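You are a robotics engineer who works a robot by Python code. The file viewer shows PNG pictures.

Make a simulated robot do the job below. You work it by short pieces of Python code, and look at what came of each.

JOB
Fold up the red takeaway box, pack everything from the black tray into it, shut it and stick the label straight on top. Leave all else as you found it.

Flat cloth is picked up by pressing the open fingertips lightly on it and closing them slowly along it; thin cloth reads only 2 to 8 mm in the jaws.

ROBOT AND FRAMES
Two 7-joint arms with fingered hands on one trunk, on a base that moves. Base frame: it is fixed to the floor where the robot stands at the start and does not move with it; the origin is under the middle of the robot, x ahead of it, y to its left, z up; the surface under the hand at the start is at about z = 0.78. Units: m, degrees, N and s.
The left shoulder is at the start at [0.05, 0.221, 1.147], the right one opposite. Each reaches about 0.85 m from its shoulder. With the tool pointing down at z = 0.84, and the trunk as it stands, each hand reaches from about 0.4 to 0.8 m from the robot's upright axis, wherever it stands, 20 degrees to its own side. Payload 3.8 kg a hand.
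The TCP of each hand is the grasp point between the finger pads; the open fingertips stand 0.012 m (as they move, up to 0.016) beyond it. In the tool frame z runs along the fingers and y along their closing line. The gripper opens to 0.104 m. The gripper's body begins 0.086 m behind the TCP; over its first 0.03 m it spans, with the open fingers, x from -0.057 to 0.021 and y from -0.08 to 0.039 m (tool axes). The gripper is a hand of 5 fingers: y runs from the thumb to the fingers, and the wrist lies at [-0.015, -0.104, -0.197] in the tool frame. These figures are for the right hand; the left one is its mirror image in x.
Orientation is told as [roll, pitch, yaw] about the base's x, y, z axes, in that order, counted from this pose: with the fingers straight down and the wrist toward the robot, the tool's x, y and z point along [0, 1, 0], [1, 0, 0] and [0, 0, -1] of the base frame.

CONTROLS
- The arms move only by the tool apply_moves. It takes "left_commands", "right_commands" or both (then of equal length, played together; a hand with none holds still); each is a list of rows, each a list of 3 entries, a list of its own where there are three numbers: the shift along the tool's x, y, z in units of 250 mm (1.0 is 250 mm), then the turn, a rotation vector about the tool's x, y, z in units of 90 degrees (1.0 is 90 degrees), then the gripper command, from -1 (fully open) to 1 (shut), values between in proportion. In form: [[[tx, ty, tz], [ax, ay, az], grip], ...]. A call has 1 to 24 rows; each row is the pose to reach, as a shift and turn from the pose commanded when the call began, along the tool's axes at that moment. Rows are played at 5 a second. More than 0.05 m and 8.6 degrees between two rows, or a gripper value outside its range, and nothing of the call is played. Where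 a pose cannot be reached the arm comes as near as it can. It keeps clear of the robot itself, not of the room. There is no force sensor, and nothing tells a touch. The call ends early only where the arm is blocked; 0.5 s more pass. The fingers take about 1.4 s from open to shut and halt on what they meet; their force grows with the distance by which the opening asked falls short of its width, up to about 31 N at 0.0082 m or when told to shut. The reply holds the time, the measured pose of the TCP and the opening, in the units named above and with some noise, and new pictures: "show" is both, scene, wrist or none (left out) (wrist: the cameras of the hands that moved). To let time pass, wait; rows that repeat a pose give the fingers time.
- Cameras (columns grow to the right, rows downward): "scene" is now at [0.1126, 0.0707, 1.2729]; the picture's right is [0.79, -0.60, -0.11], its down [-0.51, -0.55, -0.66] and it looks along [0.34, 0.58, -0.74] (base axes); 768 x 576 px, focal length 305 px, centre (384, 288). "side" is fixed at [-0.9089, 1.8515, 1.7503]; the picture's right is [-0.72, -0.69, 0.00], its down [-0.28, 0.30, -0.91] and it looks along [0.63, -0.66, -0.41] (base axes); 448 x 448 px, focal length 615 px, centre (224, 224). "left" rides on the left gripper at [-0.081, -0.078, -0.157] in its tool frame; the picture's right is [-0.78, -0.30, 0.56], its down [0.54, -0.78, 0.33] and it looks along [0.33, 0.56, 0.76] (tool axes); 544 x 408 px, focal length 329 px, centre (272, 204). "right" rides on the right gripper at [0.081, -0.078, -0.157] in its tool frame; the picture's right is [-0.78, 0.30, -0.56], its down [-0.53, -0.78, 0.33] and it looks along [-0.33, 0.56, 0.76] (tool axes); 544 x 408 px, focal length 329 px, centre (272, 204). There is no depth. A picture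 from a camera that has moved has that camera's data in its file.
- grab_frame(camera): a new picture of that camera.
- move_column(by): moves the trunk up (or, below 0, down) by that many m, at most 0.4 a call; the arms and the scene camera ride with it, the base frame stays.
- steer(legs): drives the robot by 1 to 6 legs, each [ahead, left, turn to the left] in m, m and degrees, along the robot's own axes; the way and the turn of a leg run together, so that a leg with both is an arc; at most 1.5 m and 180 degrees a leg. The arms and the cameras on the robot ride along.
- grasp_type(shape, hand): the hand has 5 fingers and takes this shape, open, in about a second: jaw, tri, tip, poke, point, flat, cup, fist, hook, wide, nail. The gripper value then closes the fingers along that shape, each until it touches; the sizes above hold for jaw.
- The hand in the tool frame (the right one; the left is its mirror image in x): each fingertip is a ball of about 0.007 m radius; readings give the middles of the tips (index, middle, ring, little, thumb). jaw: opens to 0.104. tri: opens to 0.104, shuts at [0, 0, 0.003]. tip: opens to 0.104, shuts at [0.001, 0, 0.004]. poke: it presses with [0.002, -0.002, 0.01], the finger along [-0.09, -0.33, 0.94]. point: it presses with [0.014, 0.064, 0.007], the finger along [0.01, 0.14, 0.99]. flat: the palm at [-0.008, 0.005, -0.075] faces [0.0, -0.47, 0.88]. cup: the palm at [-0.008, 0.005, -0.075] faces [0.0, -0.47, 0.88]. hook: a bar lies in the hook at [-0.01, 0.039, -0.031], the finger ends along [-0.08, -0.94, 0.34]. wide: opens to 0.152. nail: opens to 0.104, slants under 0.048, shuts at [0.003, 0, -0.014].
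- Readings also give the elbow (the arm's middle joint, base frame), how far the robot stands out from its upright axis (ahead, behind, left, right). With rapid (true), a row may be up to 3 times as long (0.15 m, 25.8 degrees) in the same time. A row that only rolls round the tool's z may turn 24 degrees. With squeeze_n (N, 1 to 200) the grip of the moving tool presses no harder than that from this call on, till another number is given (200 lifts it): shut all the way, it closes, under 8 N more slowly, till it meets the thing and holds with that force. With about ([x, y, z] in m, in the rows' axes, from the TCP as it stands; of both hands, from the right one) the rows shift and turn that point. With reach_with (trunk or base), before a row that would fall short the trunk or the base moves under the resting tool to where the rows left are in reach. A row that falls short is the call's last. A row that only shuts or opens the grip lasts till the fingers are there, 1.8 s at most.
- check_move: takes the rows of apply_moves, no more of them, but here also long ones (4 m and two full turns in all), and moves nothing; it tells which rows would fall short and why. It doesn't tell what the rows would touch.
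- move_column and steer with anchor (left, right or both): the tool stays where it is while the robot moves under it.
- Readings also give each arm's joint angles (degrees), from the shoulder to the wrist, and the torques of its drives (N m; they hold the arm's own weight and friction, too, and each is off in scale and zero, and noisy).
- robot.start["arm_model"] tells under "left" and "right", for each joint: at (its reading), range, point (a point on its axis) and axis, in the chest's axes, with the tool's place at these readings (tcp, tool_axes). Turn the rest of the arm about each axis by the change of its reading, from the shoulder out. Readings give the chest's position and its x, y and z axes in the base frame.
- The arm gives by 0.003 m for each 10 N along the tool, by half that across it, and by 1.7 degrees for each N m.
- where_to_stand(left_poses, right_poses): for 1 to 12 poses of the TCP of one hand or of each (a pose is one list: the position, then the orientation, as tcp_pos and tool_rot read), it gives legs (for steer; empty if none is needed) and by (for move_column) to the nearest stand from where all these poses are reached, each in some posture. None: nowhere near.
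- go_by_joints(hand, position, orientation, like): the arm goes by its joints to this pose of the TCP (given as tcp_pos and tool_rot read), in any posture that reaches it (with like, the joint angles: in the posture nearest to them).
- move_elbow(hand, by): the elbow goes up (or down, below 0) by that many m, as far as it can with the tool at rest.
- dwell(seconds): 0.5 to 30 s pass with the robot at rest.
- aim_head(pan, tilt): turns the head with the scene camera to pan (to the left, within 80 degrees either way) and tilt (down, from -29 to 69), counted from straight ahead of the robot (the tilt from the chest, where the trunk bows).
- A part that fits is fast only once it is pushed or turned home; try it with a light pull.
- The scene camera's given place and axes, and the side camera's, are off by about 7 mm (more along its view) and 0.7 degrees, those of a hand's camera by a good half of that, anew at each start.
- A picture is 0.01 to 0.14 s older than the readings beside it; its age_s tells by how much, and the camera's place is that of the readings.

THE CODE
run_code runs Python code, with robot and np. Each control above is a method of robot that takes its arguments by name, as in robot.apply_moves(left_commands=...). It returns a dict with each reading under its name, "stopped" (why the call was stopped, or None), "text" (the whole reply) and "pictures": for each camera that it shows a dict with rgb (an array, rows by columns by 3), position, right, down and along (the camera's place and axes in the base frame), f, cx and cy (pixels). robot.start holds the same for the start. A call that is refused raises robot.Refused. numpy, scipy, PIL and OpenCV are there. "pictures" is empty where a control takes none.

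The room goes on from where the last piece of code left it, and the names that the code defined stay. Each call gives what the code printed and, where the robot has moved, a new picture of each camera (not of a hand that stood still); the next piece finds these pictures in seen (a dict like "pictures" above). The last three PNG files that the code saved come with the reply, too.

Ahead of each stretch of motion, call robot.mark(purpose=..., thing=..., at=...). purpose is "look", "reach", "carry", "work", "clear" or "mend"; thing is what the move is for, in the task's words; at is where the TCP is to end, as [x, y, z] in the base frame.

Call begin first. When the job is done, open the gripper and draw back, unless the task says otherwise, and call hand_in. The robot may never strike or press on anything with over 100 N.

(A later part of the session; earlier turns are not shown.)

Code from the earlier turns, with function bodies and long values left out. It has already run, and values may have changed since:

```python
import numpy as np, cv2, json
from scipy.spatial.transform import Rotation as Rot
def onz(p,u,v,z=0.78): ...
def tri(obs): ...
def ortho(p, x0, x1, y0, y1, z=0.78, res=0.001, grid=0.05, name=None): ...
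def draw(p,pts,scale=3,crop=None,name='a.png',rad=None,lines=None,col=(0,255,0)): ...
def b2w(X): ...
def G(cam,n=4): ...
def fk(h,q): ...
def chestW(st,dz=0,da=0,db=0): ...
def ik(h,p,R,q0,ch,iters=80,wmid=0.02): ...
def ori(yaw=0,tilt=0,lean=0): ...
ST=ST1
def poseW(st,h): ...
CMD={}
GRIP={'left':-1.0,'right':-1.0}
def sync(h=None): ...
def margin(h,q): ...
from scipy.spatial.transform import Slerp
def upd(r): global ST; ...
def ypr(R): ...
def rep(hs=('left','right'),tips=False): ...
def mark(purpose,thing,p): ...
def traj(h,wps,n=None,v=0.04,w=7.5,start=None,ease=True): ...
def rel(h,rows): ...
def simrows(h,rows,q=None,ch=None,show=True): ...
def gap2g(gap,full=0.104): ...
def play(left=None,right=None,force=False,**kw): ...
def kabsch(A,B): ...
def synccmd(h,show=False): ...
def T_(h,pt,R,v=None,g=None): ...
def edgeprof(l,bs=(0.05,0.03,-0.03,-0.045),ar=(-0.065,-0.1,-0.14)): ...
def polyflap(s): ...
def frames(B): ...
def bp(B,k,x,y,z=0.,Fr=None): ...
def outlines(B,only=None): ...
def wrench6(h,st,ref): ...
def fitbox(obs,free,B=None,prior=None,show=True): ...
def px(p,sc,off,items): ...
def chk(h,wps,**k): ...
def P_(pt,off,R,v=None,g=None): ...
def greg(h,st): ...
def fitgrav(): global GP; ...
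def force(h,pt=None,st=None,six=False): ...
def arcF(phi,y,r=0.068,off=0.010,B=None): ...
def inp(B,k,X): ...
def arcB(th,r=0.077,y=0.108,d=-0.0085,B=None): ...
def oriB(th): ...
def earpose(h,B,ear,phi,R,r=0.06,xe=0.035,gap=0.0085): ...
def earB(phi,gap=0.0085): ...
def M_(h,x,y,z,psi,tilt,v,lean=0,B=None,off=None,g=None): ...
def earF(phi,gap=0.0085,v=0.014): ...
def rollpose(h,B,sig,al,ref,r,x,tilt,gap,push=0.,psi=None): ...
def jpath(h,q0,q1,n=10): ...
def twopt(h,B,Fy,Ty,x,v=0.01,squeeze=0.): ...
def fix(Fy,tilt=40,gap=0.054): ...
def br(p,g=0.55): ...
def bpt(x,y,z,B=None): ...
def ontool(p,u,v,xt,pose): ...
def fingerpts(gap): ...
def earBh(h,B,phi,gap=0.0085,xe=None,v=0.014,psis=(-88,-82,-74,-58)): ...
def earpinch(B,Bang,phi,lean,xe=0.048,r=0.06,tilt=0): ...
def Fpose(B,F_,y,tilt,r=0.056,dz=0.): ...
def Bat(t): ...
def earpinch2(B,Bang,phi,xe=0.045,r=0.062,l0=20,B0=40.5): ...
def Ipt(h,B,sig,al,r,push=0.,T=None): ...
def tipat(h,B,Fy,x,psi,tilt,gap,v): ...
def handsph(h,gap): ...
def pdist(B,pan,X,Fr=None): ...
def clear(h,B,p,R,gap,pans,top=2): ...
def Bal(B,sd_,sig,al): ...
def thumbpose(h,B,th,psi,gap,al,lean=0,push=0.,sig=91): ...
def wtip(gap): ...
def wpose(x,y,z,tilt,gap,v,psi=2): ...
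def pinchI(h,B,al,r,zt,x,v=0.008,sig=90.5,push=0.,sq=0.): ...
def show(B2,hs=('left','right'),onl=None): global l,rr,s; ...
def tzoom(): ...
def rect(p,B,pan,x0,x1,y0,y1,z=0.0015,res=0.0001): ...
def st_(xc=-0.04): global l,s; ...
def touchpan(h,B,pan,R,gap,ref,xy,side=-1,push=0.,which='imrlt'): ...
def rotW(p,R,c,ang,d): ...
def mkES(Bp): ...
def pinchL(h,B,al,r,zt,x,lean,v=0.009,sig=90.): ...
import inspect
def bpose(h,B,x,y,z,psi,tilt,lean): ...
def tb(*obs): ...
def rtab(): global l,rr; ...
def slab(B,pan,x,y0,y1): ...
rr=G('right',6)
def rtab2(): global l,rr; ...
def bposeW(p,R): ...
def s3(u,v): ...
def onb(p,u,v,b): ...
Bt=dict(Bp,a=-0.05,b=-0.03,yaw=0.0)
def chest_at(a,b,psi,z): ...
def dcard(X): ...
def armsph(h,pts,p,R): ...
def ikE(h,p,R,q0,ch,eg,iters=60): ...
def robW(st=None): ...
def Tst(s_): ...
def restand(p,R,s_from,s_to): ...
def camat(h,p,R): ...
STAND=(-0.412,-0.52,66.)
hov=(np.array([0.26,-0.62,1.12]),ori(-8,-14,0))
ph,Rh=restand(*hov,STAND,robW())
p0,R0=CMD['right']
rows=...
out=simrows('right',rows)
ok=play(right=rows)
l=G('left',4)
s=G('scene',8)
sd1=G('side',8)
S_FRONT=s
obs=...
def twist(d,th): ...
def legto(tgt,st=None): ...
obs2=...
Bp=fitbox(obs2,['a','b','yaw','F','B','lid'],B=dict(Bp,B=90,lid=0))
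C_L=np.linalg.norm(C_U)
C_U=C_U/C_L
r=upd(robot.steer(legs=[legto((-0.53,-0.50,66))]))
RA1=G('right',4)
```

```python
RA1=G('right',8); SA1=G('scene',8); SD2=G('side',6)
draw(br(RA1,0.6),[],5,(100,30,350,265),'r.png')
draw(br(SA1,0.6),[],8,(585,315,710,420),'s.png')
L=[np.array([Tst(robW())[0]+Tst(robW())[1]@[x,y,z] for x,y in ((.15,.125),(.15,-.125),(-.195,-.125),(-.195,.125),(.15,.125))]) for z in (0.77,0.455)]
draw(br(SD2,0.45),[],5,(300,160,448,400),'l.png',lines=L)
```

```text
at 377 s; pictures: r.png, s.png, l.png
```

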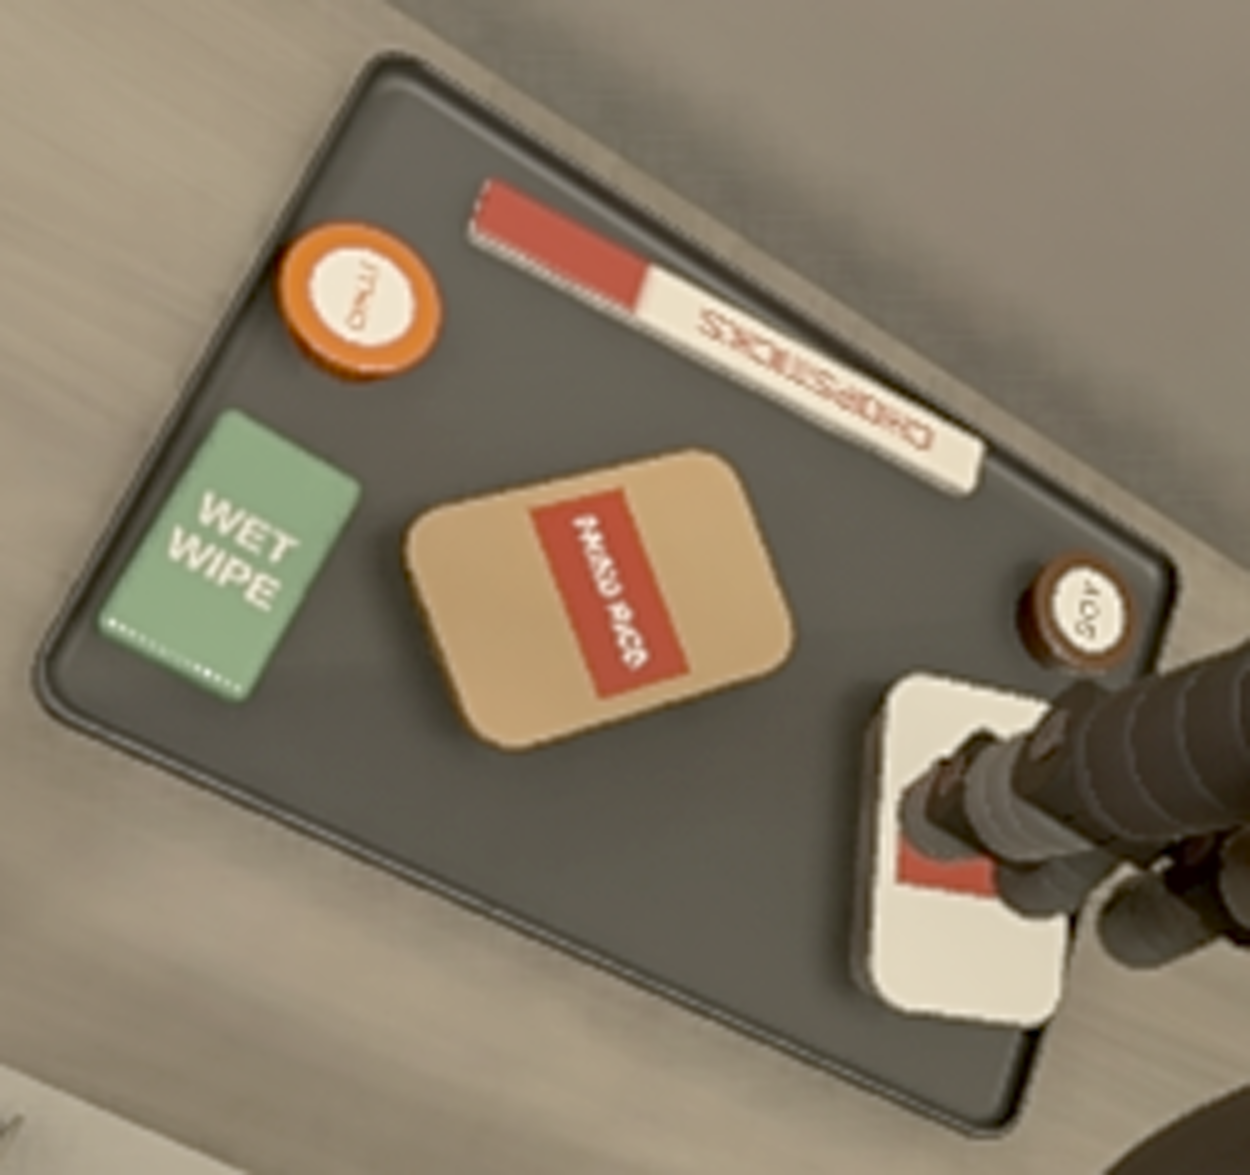

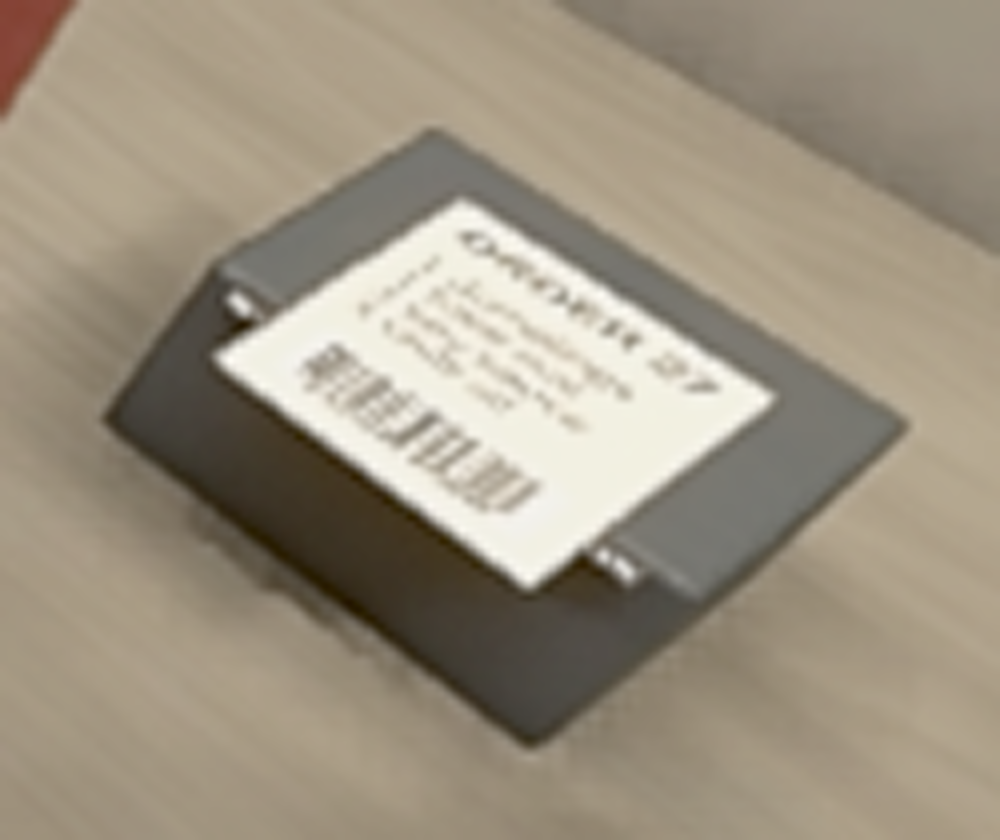

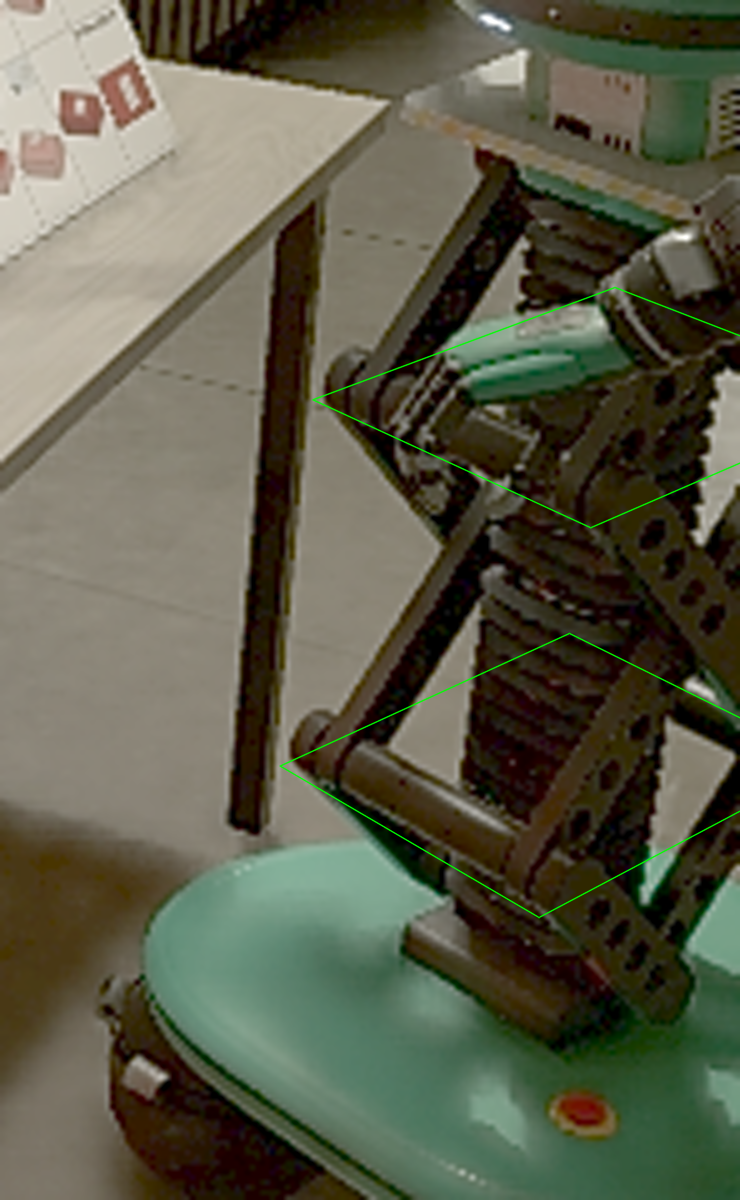

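```python
A=lambda u,v:(RA1,100+u/5,30+v/5); Sf=lambda u,v:(S_FRONT,480+u/10,235+v/10); Sd=lambda u,v:(sd1,180+u/10,150+v/10)
F_={'chil':[A(361,299),Sf(268,243)],'wBL':[A(230,405),Sf(256,349)],'wBR':[A(364,487),Sf(388,346)],'wFR':[A(239,704),Sf(487,503)],'wFL':[A(95,628),Sf(343,512)],
'r1':[A(529,510),Sf(532,280)],'r2':[A(623,488),Sf(565,238)],'c1':[A(490,177),Sf(228,160)],'c2':[A(468,226),Sf(245,195)],'c3':[A(650,265),Sf(380,142)],'c4':[A(633,312),Sf(410,180)],'c5':[A(985,445),Sf(735,112)],'c6':[A(972,492),Sf(755,148)],
'tBL':[A(385,55),Sf(88,140),Sd(52,405)],'tFL':[A(38,690),Sf(355,578)],'d1':[A(897,882),Sd(690,262)],'dFR':[A(1055,1030),Sd(825,222)],'dFL':[A(868,1010),Sd(805,275)]}
for k,o in F_.items():
    X,e=tri(o); print(k,X.round(4),np.abs(e).max())
for k,(u,v,z) in dict(soy=(1090,610,0.815),tBL=(385,55,0.79),tBR=(1182,560,0.79),tFR=(1005,1142,0.79),tFL=(30,700,0.79),wall1=(380,0,0.78),wall2=(1250,570,0.78),dBL=(895,668,0.83),dFL=(868,1010,0.83),dFR=(1055,1030,0.83)).items(): print(k,onz(*A(u,v),z).round(4))
```

```text
chil [ 0.3825 -0.4949  0.8041] 0.6
wBL [ 0.3357 -0.4756  0.7939] 1.2
wBR [ 0.3328 -0.5191  0.7948] 1.4
wFR [ 0.2531 -0.5155  0.7932] 0.8
wFL [ 0.2562 -0.4722  0.7896] 0.8
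r1 [ 0.3436 -0.5657  0.8125] 0.3
r2 [ 0.3673 -0.5892  0.8118] 0.7
c1 [ 0.4528 -0.512   0.792 ] 0.8
c2 [ 0.4351 -0.5125  0.7883] 1.0
c3 [ 0.4564 -0.5697  0.7945] 1.2
c4 [ 0.4377 -0.5724  0.7911] 0.3
c5 [ 0.4682 -0.7086  0.7947] 0.8
c6 [ 0.453 -0.712  0.788] 1.5
tBL [ 0.4703 -0.467   0.7922] 0.8
tFL [ 0.2337 -0.4673  0.783 ] 0.1
d1 [ 0.2931 -0.727   0.8081] 1.5
dFR [ 0.2678 -0.8044  0.8083] 0.2
dFL [ 0.2434 -0.7339  0.8088] 1.4
soy [ 0.4171 -0.7627  0.815 ]
tBL [ 0.471  -0.4678  0.79  ]
tBR [ 0.4752 -0.8089  0.79  ]
tFR [ 0.2282 -0.809   0.79  ]
tFL [ 0.2285 -0.4673  0.79  ]
wall1 [ 0.4952 -0.4578  0.78  ]
wall2 [ 0.4967 -0.8479  0.78  ]
dBL [ 0.3495 -0.692   0.83  ]
dFL [ 0.2399 -0.723   0.83  ]
dFR [ 0.2613 -0.791   0.83  ]
at 377 s; pictures: none, as the robot has not moved
```

```python
STAND=(-0.416,-0.53,66.4)
print(legto(STAND))
r=upd(robot.steer(legs=[legto(STAND)])); print(r['stopped'],robW()); sync('left'); sync('right'); rep(['right'],False)
print([x for x in r['text'].split('\n') if 'bump' in x or 'slow' in x])
RA2=G('right',8); SA2=G('scene',8)
draw(br(RA2,0.6),[],4,(20,40,360,340),'r.png')
```

```text
[0.017396621514229688, -0.11309668292857938, 0.01714506692232476]
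STOPPED: stopped in leg 1: the robot was blocked; the commanded pose is now the measured one
stopped in leg 1: the robot was blocked; the commanded pose is now the measured one (np.float64(-0.43295839101886036), np.float64(-0.5231486890834675), np.float64(66.78285493307769))
right p [ 0.2373 -0.6219  1.1191] err mm [0. 0. 0.] ytl [ -7.4 -13.7   0.1] gap 0.0989 q [ 75. 134. -65. 107.  88. -81.  51.] tq [-2.58, 5.73, 7.93, 0.2, -0.37, 0.41, -0.16]
[]
at 380 s; pictures: scene, right, left, side, r.png
```

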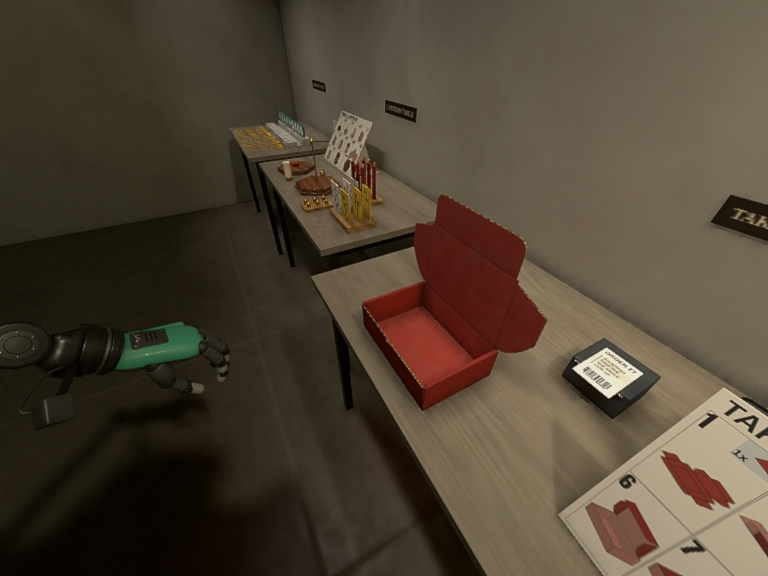

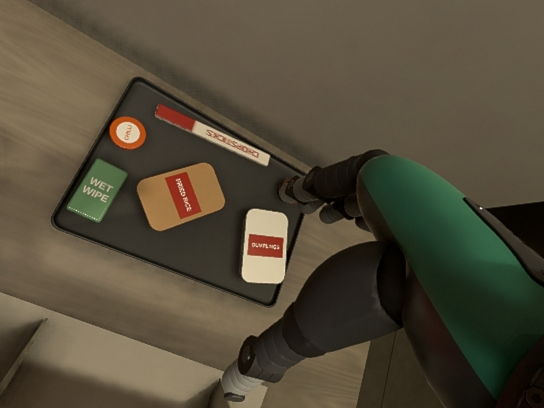

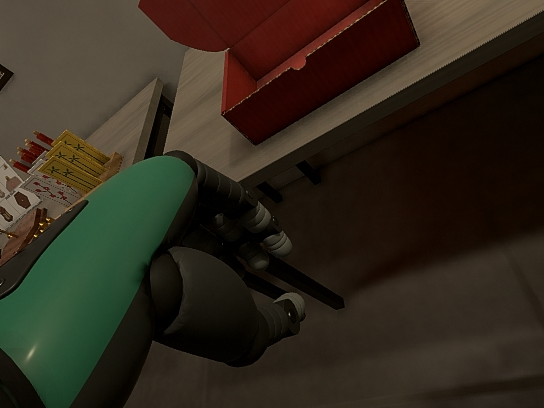

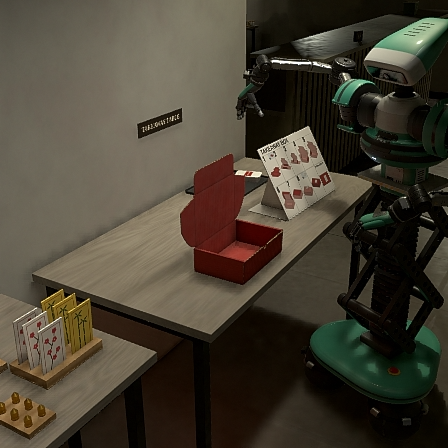

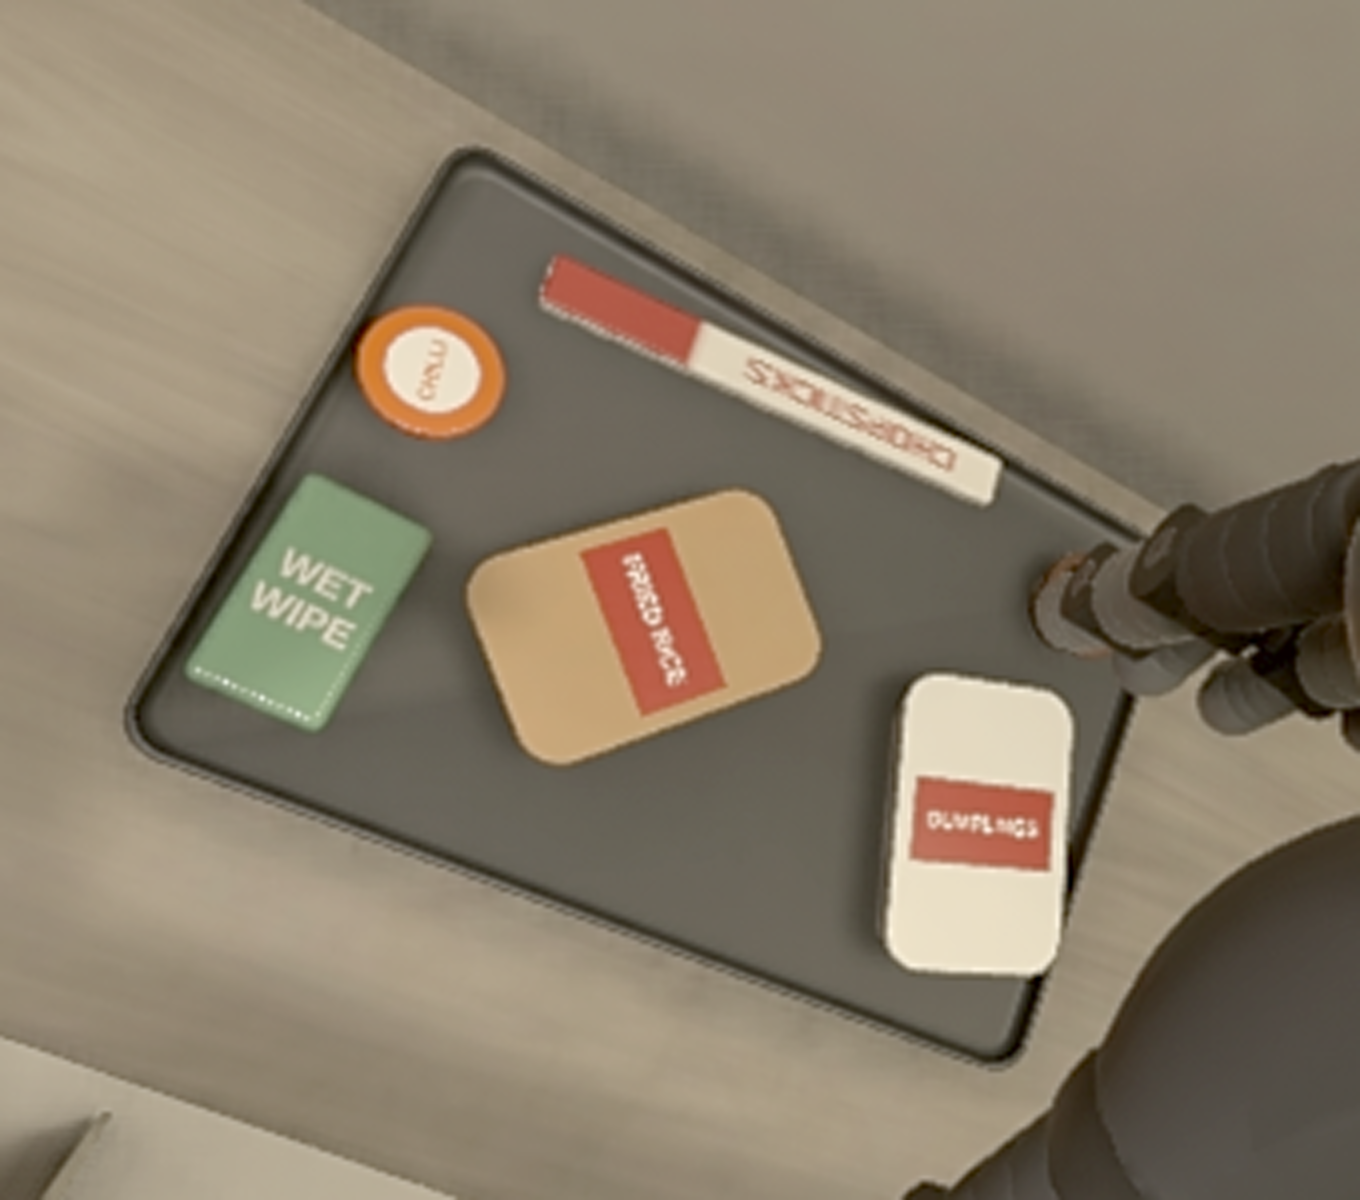

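```python
A2=lambda u,v:(RA2,20+u/4,40+v/4)
add_={'chil':A2(431,370),'wBL':A2(311,471),'wBR':A2(436,533),'wFR':A2(316,734),'wFL':A2(183,673),'r1':A2(580,551),'r2':A2(667,527),'c1':A2(554,254),'c2':A2(541,295),'c3':A2(702,320),'c4':A2(688,362),'c5':A2(1003,461),'c6':A2(992,503),'d1':A2(911,858)}
for k,o in add_.items():
    X,e=tri(F_[k]+[o]); X2,e2=tri([F_[k][0],o]); print(k,X.round(4),np.abs(e).max(),'| hand only',X2.round(4),np.abs(e2).max())
for k,o in dict(r3=[A(690,673),A2(725,686)],r4=[A(598,699),A2(642,716)],dFL=[A(882,1000),A2(896,962)],dBL=[A(905,678),A2(917,680)]).items():
    X,e=tri(o); print(k,X.round(4),np.abs(e).max())
im=ortho(br(RA2,0.6),0.2,0.51,-0.84,-0.44,z=0.811,res=0.0004,grid=0.02,name='r.png')
im=ortho(br(RA1,0.6),0.2,0.51,-0.84,-0.44,z=0.811,res=0.0004,grid=0.02,name='l.png')
```

```text
chil [ 0.3814 -0.4942  0.8051] 0.7 | hand only [ 0.3794 -0.4947  0.8092] 0.6
wBL [ 0.3337 -0.4751  0.7953] 1.1 | hand only [ 0.3298 -0.4769  0.8048] 0.4
wBR [ 0.3318 -0.5189  0.7955] 1.0 | hand only [ 0.3302 -0.5198  0.7976] 0.4
wFR [ 0.2522 -0.5151  0.7941] 0.8 | hand only [ 0.2509 -0.5157  0.799 ] 0.4
wFL [ 0.2551 -0.4717  0.7906] 1.0 | hand only [ 0.2535 -0.4728  0.797 ] 0.6
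r1 [ 0.3429 -0.565   0.8132] 0.5 | hand only [ 0.3419 -0.5649  0.8157] 0.5
r2 [ 0.3661 -0.5885  0.8127] 0.6 | hand only [ 0.3642 -0.5884  0.8165] 0.4
c1 [ 0.4504 -0.511   0.7938] 1.0 | hand only [ 0.4439 -0.5117  0.8044] 0.5
c2 [ 0.4346 -0.5125  0.7885] 0.8 | hand only [ 0.4343 -0.5131  0.7878] 0.2
c3 [ 0.4555 -0.5693  0.7951] 1.1 | hand only [ 0.4557 -0.5701  0.7934] 0.5
c4 [ 0.4376 -0.572   0.7914] 0.4 | hand only [ 0.4384 -0.5722  0.7898] 0.3
c5 [ 0.4679 -0.7086  0.7949] 0.8 | hand only [ 0.4697 -0.7107  0.7908] 0.2
c6 [ 0.4515 -0.7119  0.7888] 1.1 | hand only [ 0.4498 -0.7129  0.7896] 0.1
d1 [ 0.2913 -0.7259  0.8092] 1.2 | hand only [ 0.2881 -0.7242  0.8152] 0.3
r3 [ 0.3193 -0.6313  0.8157] 0.4
r4 [ 0.2968 -0.6078  0.8158] 0.2
dFL [ 0.2496 -0.7339  0.813 ] 0.3
dBL [ 0.3513 -0.6981  0.8239] 0.5
at 380 s; pictures: r.png, l.png
```

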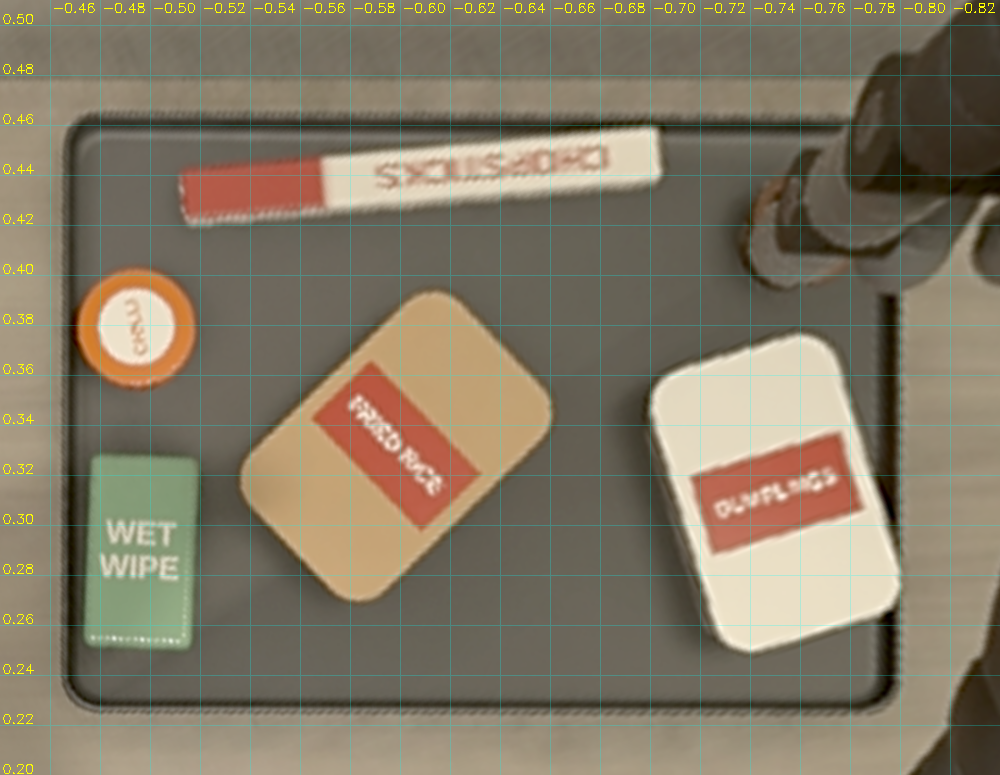

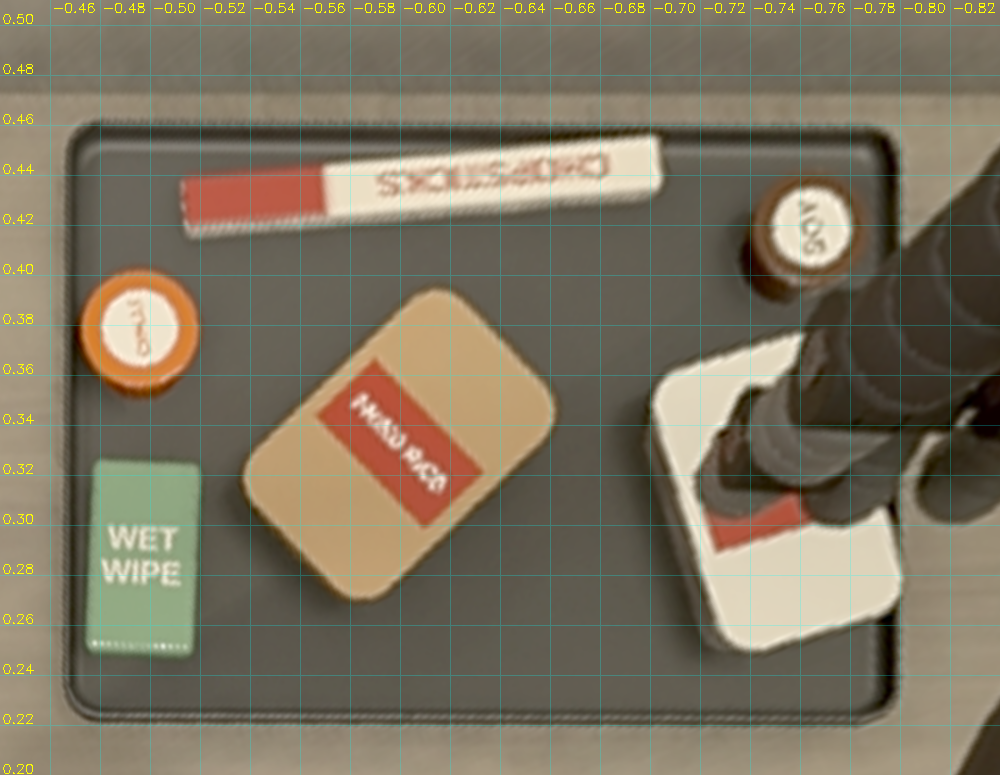

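```python
def smooth(h,wps,start=None,it=2,cut=0.3):
    """corner cutting on (p,R,g,v) waypoints"""
    p,R=CMD[h] if start is None else start[:2]; g=GRIP[h] if start is None else start[2]
    W=[(np.array(p,float),R,g,0.04)]
    for w in wps: W.append((W[-1][0] if w[0] is None else np.array(w[0],float),W[-1][1] if w[1] is None else w[1],W[-1][2] if len(w)<3 or w[2] is None else w[2],w[3] if len(w)>3 else 0.046))
    def mix(a,b,t): return (a[0]*(1-t)+b[0]*t,Slerp([0,1],Rot.from_matrix([a[1],b[1]]))([t]).as_matrix()[0],a[2]*(1-t)+b[2]*t,b[3])
    for _ in range(it):
        N=[W[0]]
        for i in range(1,len(W)-1): N+=[mix(W[i-1],W[i],1-cut),mix(W[i],W[i+1],cut)]
        W=N+[W[-1]]
    return W[1:]
def flow(h,wps,start=None,w=8.2,**k): return traj(h,smooth(h,wps,start,**k),w=w,start=start)
def dbox(X,lo,hi): return np.linalg.norm(np.maximum(np.maximum(np.array(lo)-X,X-np.array(hi)),0),axis=1)
def envclear(h,pts,p,R,g,item=None,B=None,pans=('lid','tuck','fR','fL','F','B','SR','SL','IR','IL')):
    B=B or Bp; Xa,ra=armsph(h,pts,p,R); P,rad,N=handsph(h,max((1-g)/2*0.104,0)); Xh=p+P@R.T
    X=np.r_[Xa[:-3],Xh]; r_=np.r_[ra[:-3],rad]; nm=['arm%d'%i for i in range(len(Xa)-3)]+list(N)
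    X=np.r_[X,[p+R@[-0.015*(1 if h=='right' else -1),-0.065,-0.15]]]; r_=np.r_[r_,0.04]; nm+=['hb']
    if item is not None: X=np.r_[X,p+item@R.T]; r_=np.r_[r_,np.zeros(len(item))]; nm+=['item']*len(item)
    Fr=frames(B); D_={'card':dcard(X),'wall':0.495-X[:,0],'stand':dbox(X,(0.17,-0.365,0.78),(0.30,-0.24,0.845))}
    for pan in pans: D_[pan]=pdist(B,pan,X,Fr)[0]
    return {k:(float((d-r_).min()),nm[int(np.argmin(d-r_))]) for k,d in D_.items()}
def pathclear(h,rows,item=None,q=None,B=None,lim=0.05,**k):
    out=simrows(h,rows,q=q); best={}
    for i,((q_,pts),(p,R,g)) in enumerate(zip(out,rows)):
        for k_,(d,n) in envclear(h,pts,p,R,g,item,B,**k).items():
            if k_ not in best or d<best[k_][0]: best[k_]=(round(d,3),n,i)
    ws=[np.linalg.norm(pts[5]-pts[1]) for _,pts in out]; dq=np.abs(np.diff([q_ for q_,_ in out],axis=0)).max() if len(out)>1 else 0
    print('   wrist %.2f..%.2f'%(min(ws),max(ws)),'max dq %.0f'%dq,{k_:v for k_,v in best.items() if v[0]<lim}); return out[-1][0]
def itempts(c,yaw,L,W,H,p,R):
    Rz=Rot.from_euler('z',yaw,degrees=True).as_matrix()
    X=np.array([np.array(c)+Rz@[x*L/2,y*W/2,-z*H] for x in(-1,-.5,0,.5,1) for y in(-1,0,1) for z in(0,1)]); return (X-p)@R
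ZF=0.784
RICE=np.array([0.331,-0.5985,0.813]); Rg=ori(44.5,0,-8); pg=np.array([RICE[0],RICE[1],0.803])+0.004*Rg[:,0]*[1,1,0]
rows1=flow('right',[(pg+[-0.01,-0.005,0.13],ori(40,-3,-7),-1),(pg+[0,0,0.07],Rg,-1,0.03)])
q1=pathclear('right',rows1)
rows2=traj('right',[(pg,Rg,-1,0.02)],start=rows1[-1]); q2=pathclear('right',rows2,q=q1)
it_=itempts(RICE,-45.5,0.117,0.078,0.029,pg,Rg)
def placepose(c,yaw,pg,Rg,cT,yawT):
    M=Rot.from_euler('z',yawT-yaw,degrees=True).as_matrix(); return np.array(cT)+M@(pg-np.array(c)),M@Rg
cT=bp(Bp,'base',0.016,0.05,0.0014+0.029); pp,Rp=placepose(RICE,-45.5,pg,Rg,cT,Bp['yaw'])
g_=gap2g(0.076)
rows3=flow('right',[(pg+[0,0,0.07],Rg,g_,0.03),((0.26,-0.50,1.02),ori(50,0,-8)),((0.13,-0.34,1.11),ori(62,0,-8)),((-0.03,-0.26,1.09),ori(80,0,-8)),((-0.06,-0.07,0.99),Rp),(pp+[-0.005,0,0.11],Rp)],start=(pg,Rg,g_))
q3=pathclear('right',rows3,it_,q=q2)
rows4=traj('right',[(pp,Rp,g_,0.02),(pp,Rp,gap2g(0.092))],start=rows3[-1]); q4=pathclear('right',rows4,it_,q=q3)
```

```text
right 10 rows worst [0.    0.005] margin 13 q [  83.  117. -111.   87.   98.  -22.  -14.] elbow [-0.01 -0.79  1.23]
   wrist 0.42..0.49 max dq 8 {}
right 5 rows worst [0.    0.018] margin 22 q [  85.  108. -125.   79.  114.  -10.  -26.] elbow [ 0.02 -0.76  1.21]
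   wrist 0.49..0.52 max dq 5 {'card': (0.041, 'arm12', 4)}
right 23 rows worst [0.    0.014] margin 10 q [ 66.  29. -64.  71.  47. -58.  14.] elbow [-0.01 -0.41  1.11]
   wrist 0.30..0.54 max dq 12 {'card': (0.013, 'arm7', 19), 'lid': (0.017, 'item', 16), 'tuck': (0.018, 'item', 16), 'fR': (0.019, 'item', 15), 'fL': (0.04, 'l2', 22), 'B': (0.034, 'item', 22), 'IL': (0.048, 'i0', 22)}
right 8 rows worst [0. 0.] margin 46 q [ 59.  23. -65.  57.  44. -44.  10.] elbow [-0.04 -0.4   1.07]
   wrist 0.54..0.57 max dq 3 {'card': (0.037, 'arm7', 1), 'lid': (0.016, 'item', 2), 'tuck': (0.043, 'arm18', 1), 'fL': (0.035, 'l2', 4), 'F': (0.048, 'item', 5), 'B': (0.015, 'item', 7), 'SL': (0.015, 'r2', 7), 'IL': (0.008, 'r2', 7)}
at 380 s; pictures: none, as the robot has not moved
```

```python
def swiv(pts):
    a=pts[5]-pts[1]; a/=np.linalg.norm(a); e=pts[3]-pts[1]; e-=a*(e@a); up=np.array([0,0,1.])-a*a[2]; up/=np.linalg.norm(up)
    return np.degrees(np.arctan2(e@np.cross(a,up),e@up))
def trace(rows,q,step=3):
    out=simrows('right',rows,q=q,show=False)
    for i in list(range(0,len(rows),step))+[len(rows)-1]:
        q_,pts=out[i]; print(i,q_.round(),pts[3].round(2),'sw %.0f'%swiv(pts),'w %.2f'%np.linalg.norm(pts[5]-pts[1]))
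trace(rows1+rows2,None,4); trace(rows3+rows4,q2)
print(chestW(ST)[0],fk('right',np.array(ST['right_joint angles']))[2][1]@chestW(ST)[1].T+chestW(ST)[0])
```

```text
0 [ 77. 134. -69. 107.  86. -78.  48.] [-0.07 -0.83  1.29] sw 84 w 0.42
4 [ 82. 129. -90. 102.  81. -51.  20.] [-0.05 -0.83  1.25] sw 79 w 0.44
8 [  84.  119. -109.   88.   95.  -25.  -11.] [-0.01 -0.8   1.23] sw 67 w 0.49
12 [  81.  111. -118.   82.  107.  -14.  -19.] [ 0.01 -0.77  1.22] sw 56 w 0.51
14 [  85.  108. -125.   79.  114.  -10.  -26.] [ 0.02 -0.76  1.21] sw 53 w 0.52
0 [  80.  110. -119.   81.  112.  -12.  -23.] [ 0.01 -0.77  1.22] sw 53 w 0.51
3 [ 62. 121. -91.  99.  96. -22.  -3.] [-0.02 -0.79  1.29] sw 59 w 0.45
6 [ 61. 126. -73. 115.  88. -37.  10.] [-0.03 -0.8   1.31] sw 69 w 0.39
9 [ 64. 119. -58. 125.  84. -53.  21.] [-0.01 -0.78  1.29] sw 79 w 0.34
12 [ 62. 103. -45. 132.  79. -67.  31.] [ 0.04 -0.73  1.26] sw 87 w 0.31
15 [ 60.  75. -46. 130.  63. -78.  34.] [ 0.07 -0.61  1.18] sw 102 w 0.32
18 [ 64.  52. -57. 109.  51. -74.  27.] [ 0.05 -0.5   1.13] sw 110 w 0.41
21 [ 66.  32. -63.  77.  47. -60.  16.] [-0.   -0.42  1.11] sw 113 w 0.52
24 [ 64.  28. -64.  68.  46. -55.  13.] [-0.02 -0.41  1.1 ] sw 114 w 0.55
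27 [ 60.  25. -65.  61.  44. -48.  11.] [-0.03 -0.41  1.08] sw 114 w 0.56
30 [ 59.  23. -65.  57.  44. -44.  10.] [-0.04 -0.4   1.07] sw 115 w 0.57
30 [ 59.  23. -65.  57.  44. -44.  10.] [-0.04 -0.4   1.07] sw 115 w 0.57
[-0.4358 -0.5345  1.2242] [-0.2169 -0.586   1.2214]
at 380 s; pictures: none, as the robot has not moved
```

```python
def selfmotion(h,p,R,q,dirn,n=60,stepdeg=4):
    ch=chestW(ST); cp,cR=ch; out=[]; q=np.array(q,float); prev=None
    for i in range(n):
        x,Rr,pts,axs=fk(h,q); J=np.r_[np.cross(axs,x-pts).T,0.25*axs.T]; nv=np.linalg.svd(J)[2][-1]
        if prev is None:
            up=(np.cross(axs[:3],pts[3]-pts[:3])*nv[:3,None]).sum(0)@cR.T; nv=nv*np.sign(up[2])*dirn
        else: nv=nv*np.sign(nv@prev)
        prev=nv; q,e,ptsW=ik(h,p,R,q+nv*stepdeg,ch,iters=10,wmid=0)
        if e[0]>0.002 or margin(h,q)<3: break
        out.append((q.copy(),ptsW))
    return out
o3=simrows('right',rows3,q=q2,show=False)
for nm,(p,R,q) in dict(now=(*CMD['right'],np.array(ST['right_joint angles'])),tray=(pg,Rg,q2),cross=(*rows3[15][:2],o3[15][0]),box=(pp,Rp,q4)).items():
    print(nm)
    for q_,pts in selfmotion('right',p,R,q,1)[::5]:
        c=envclear('right',pts,p,R,0); print('  ',q_.round(),pts[3].round(2),'sw %.0f'%swiv(pts),'m',round(margin('right',q_)),'card %.3f'%c['card'][0])
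```

```text
now
   [ 72. 135. -65. 107.  90. -79.  51.] [-0.08 -0.83  1.3 ] sw 81 m 12 card 0.136
   [ 58. 140. -63. 107.  99. -69.  51.] [-0.09 -0.82  1.35] sw 68 m 7 card 0.136
tray
   [  83.  108. -124.   79.  117.  -10.  -27.] [ 0.02 -0.76  1.22] sw 52 m 23 card 0.042
   [  74.  106. -119.   79.  131.   -8.  -38.] [ 0.02 -0.75  1.23] sw 47 m 28 card 0.047
   [  67.  105. -115.   79.  145.   -6.  -49.] [ 0.03 -0.75  1.23] sw 44 m 19 card 0.050
   [  61.  104. -111.   79.  159.   -6.  -61.] [ 0.03 -0.74  1.24] sw 42 m 5 card 0.052
cross
   [ 62.  75. -49. 130.  63. -77.  35.] [ 0.07 -0.61  1.19] sw 101 m 14 card 0.065
   [ 76.  77. -63. 130.  65. -74.  36.] [ 0.07 -0.61  1.21] sw 97 m 14 card 0.083
   [ 89.  78. -77. 130.  66. -72.  37.] [ 0.07 -0.62  1.22] sw 94 m 14 card 0.098
   [103.  79. -91. 130.  67. -69.  38.] [ 0.07 -0.62  1.23] sw 91 m 14 card 0.111
   [ 117.   78. -106.  130.   68.  -67.   39.] [ 0.07 -0.62  1.25] sw 88 m 14 card 0.124
   [ 130.   77. -120.  130.   70.  -65.   41.] [ 0.07 -0.62  1.26] sw 85 m 14 card 0.139
   [ 143.   75. -134.  130.   71.  -61.   42.] [ 0.07 -0.62  1.28] sw 80 m 13 card 0.159
box
   [ 60.  23. -68.  57.  45. -44.  11.] [-0.04 -0.4   1.08] sw 112 m 46 card 0.047
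   [ 68.  25. -83.  57.  53. -39.  17.] [-0.03 -0.4   1.1 ] sw 99 m 48 card 0.050
   [ 75.  25. -98.  57.  61. -34.  23.] [-0.02 -0.39  1.13] sw 85 m 48 card 0.061
   [  82.   23. -113.   57.   69.  -28.   28.] [-0.03 -0.37  1.15] sw 71 m 34 card 0.081
   [  89.   20. -127.   57.   78.  -22.   32.] [-0.04 -0.36  1.18] sw 57 m 20 card 0.108
   [  94.   15. -141.   57.   88.  -16.   35.] [-0.05 -0.35  1.2 ] sw 43 m 6 card 0.136
at 380 s; pictures: none, as the robot has not moved
```

```python
draw(br(SA2,0.7),[],6,(545,370,768,530),'s.png')
TLc,e=tri([(S_FRONT,555.5,239.5),(sd1,257.3,150),(SA2,724.5,387.5)]); print(TLc,e)
BLc=onz(SA2,559,514,0.782); print(BLc, onz(S_FRONT,545,371.5,0.782), onz(S_FRONT,726,370.5,0.782))
for uv in ((0,258),(230,352),(385,408)): print(onz(RA1,*uv,TLc[2]).round(3))
```

```text
[ 0.0986 -0.4261  1.044 ] [array([1.2, 0.7]), array([-0.6, -0.3]), array([-1.5, -0.5])]
[-0.0479 -0.417   0.782 ] [-0.0464 -0.4185  0.782 ] [-0.0749 -0.8416  0.782 ]
[ 0.098 -0.462  1.044]
[ 0.084 -0.621  1.044]
[ 0.075 -0.791  1.044]
at 380 s; pictures: s.png
```

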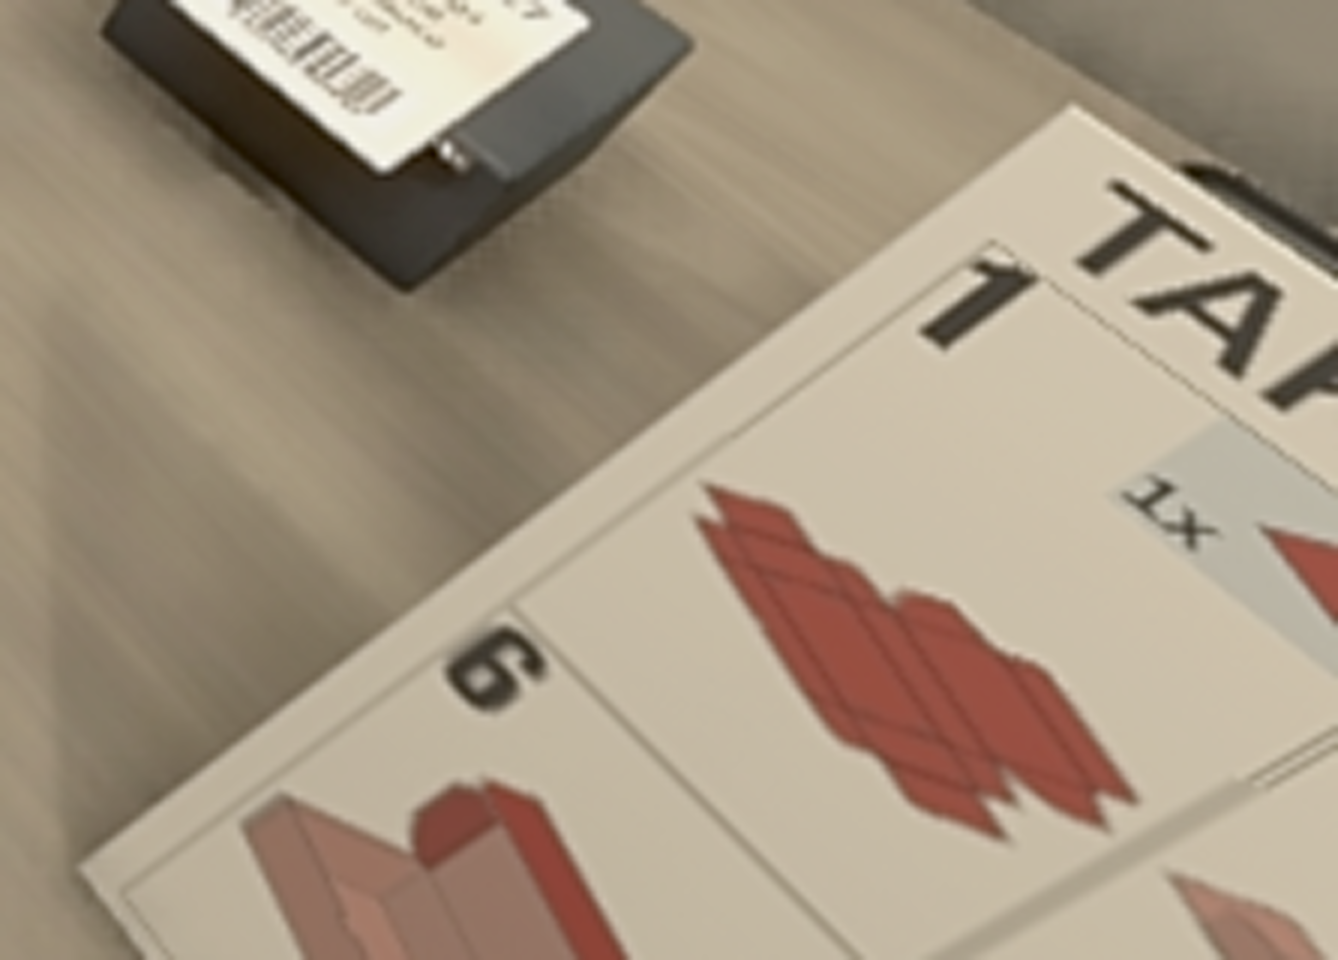

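```python
C_O=np.array([-0.047,-0.415,0.78]); C_U=np.array([0.146,-0.0095,0.267]); C_L=np.linalg.norm(C_U); C_U=C_U/C_L; C_V=np.array([-0.066,-0.998,0]); C_W=0.43
Rg=ori(44.5,0,-8); pg=np.array([RICE[0],RICE[1],0.803])+0.004*Rg[:,0]*[1,1,0]
rows1=flow('right',[(pg+[-0.01,-0.005,0.13],ori(40,-3,-7),-1),(pg+[0,0,0.07],Rg,-1,0.03)])
q1=pathclear('right',rows1)
rows2=traj('right',[(pg,Rg,-1,0.02)],start=rows1[-1]); q2=pathclear('right',rows2,q=q1)
cT=bp(Bp,'base',0.014,0.048,0.0014+0.029); pp,Rp=placepose(RICE,-45.5,pg,Rg,cT,Bp['yaw'])
rows3=flow('right',[(pg+[0,0,0.08],Rg,g_,0.03),((0.27,-0.50,1.03),ori(50,0,-8)),((0.15,-0.34,1.13),ori(62,0,-8)),((-0.05,-0.27,1.13),ori(80,0,-8)),((-0.08,-0.05,1.05),Rp),(pp+[-0.012,-0.005,0.11],Rp)],start=(pg,Rg,g_))
q3=pathclear('right',rows3,it_,q=q2)
rows4=traj('right',[(pp,Rp,g_,0.02),(pp,Rp,gap2g(0.092))],start=rows3[-1]); q4=pathclear('right',rows4,it_,q=q3)
```

```text
right 10 rows worst [0.    0.005] margin 13 q [  83.  117. -111.   87.   98.  -22.  -14.] elbow [-0.01 -0.79  1.23]
   wrist 0.42..0.49 max dq 8 {}
right 5 rows worst [0.    0.018] margin 22 q [  85.  108. -125.   79.  114.  -10.  -26.] elbow [ 0.02 -0.76  1.21]
   wrist 0.49..0.52 max dq 5 {'card': (0.044, 'arm12', 4)}
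right 24 rows worst [0.    0.014] margin 10 q [ 67.  31. -67.  74.  48. -58.  17.] elbow [-0.01 -0.41  1.11]
   wrist 0.30..0.53 max dq 12 {'card': (0.045, 'item', 8), 'lid': (0.028, 'item', 23), 'tuck': (0.032, 'item', 16), 'F': (0.049, 'item', 23), 'B': (0.039, 'item', 23)}
right 8 rows worst [0. 0.] margin 47 q [ 60.  24. -67.  58.  45. -44.  12.] elbow [-0.04 -0.41  1.07]
   wrist 0.53..0.57 max dq 4 {'lid': (0.022, 'item', 3), 'tuck': (0.049, 'arm17', 3), 'fL': (0.038, 'l2', 7), 'F': (0.043, 'item', 1), 'B': (0.017, 'item', 7), 'SL': (0.017, 'r2', 7), 'IL': (0.01, 'r2', 7)}
at 380 s; pictures: none, as the robot has not moved
```

```python
def look(pts=[],lines=None,h='right',g=0.6,name='r.png'):
    global rr
    rep([h],False); q=np.array(ST[h+'_joint angles']); cp,cR=chestW(ST); pts_=fk(h,q)[2]@cR.T+cp; p,R=poseW(ST,h)
    c=envclear(h,pts_,p,R,gap2g(ST[h+'_finger_gap'])); print('elbow',b2w(ST[h+'_elbow']).round(3),{k:(round(v[0],3),v[1]) for k,v in c.items() if v[0]<0.06},'F',force(h))
    rr=G(h,4); draw(br(rr,g),pts,2,None,name,lines=lines); return rr
def rectL(c,yaw,L,W,z=None):
    Rz=Rot.from_euler('z',yaw,degrees=True).as_matrix(); c=np.array(c,float)
    if z is not None: c[2]=z
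    return np.array([c+Rz@[x*L/2,y*W/2,0] for x,y in((1,1),(1,-1),(-1,-1),(-1,1),(1,1))])
def circL(c,r): return np.array([np.array(c)+[r*np.cos(t),r*np.sin(t),0] for t in np.linspace(0,2*np.pi,33)])
DUMP=np.array([0.312,-0.7495,0.813]); CHIL=np.array([0.380,-0.494,0.807]); SOY=np.array([0.422,-0.767,0.807]); WIPE=np.array([0.293,-0.495,0.794]); CHOP=np.array([0.4515,-0.6115,0.792])
def trayL(): return [rectL(RICE,-45.5,0.117,0.078),rectL(DUMP,17,0.117,0.076),circL(CHIL,0.0235),circL(SOY,0.023),rectL(WIPE,-2.3,0.08,0.044),rectL(CHOP,-85.2,0.2,0.02)]
mark('reach','fried rice box',pg)
print(play(right=rows1)); RB1=look(lines=trayL())
```

```text
True
right p [ 0.3276 -0.5951  0.8726] err mm [-0.6  0.6 -0.4] ytl [44.3 -0.3 -8. ] gap 0.0989 q [  88.  118. -113.   87.   95.  -25.  -13.] tq [-1.05, 2.35, 7.72, 1.13, -0.07, 0.96, -0.06]
elbow [-0.015 -0.798  1.225] {} F [-0.6 -0.8  0.3]
at 383 s; pictures: scene, right, side, r.png
```

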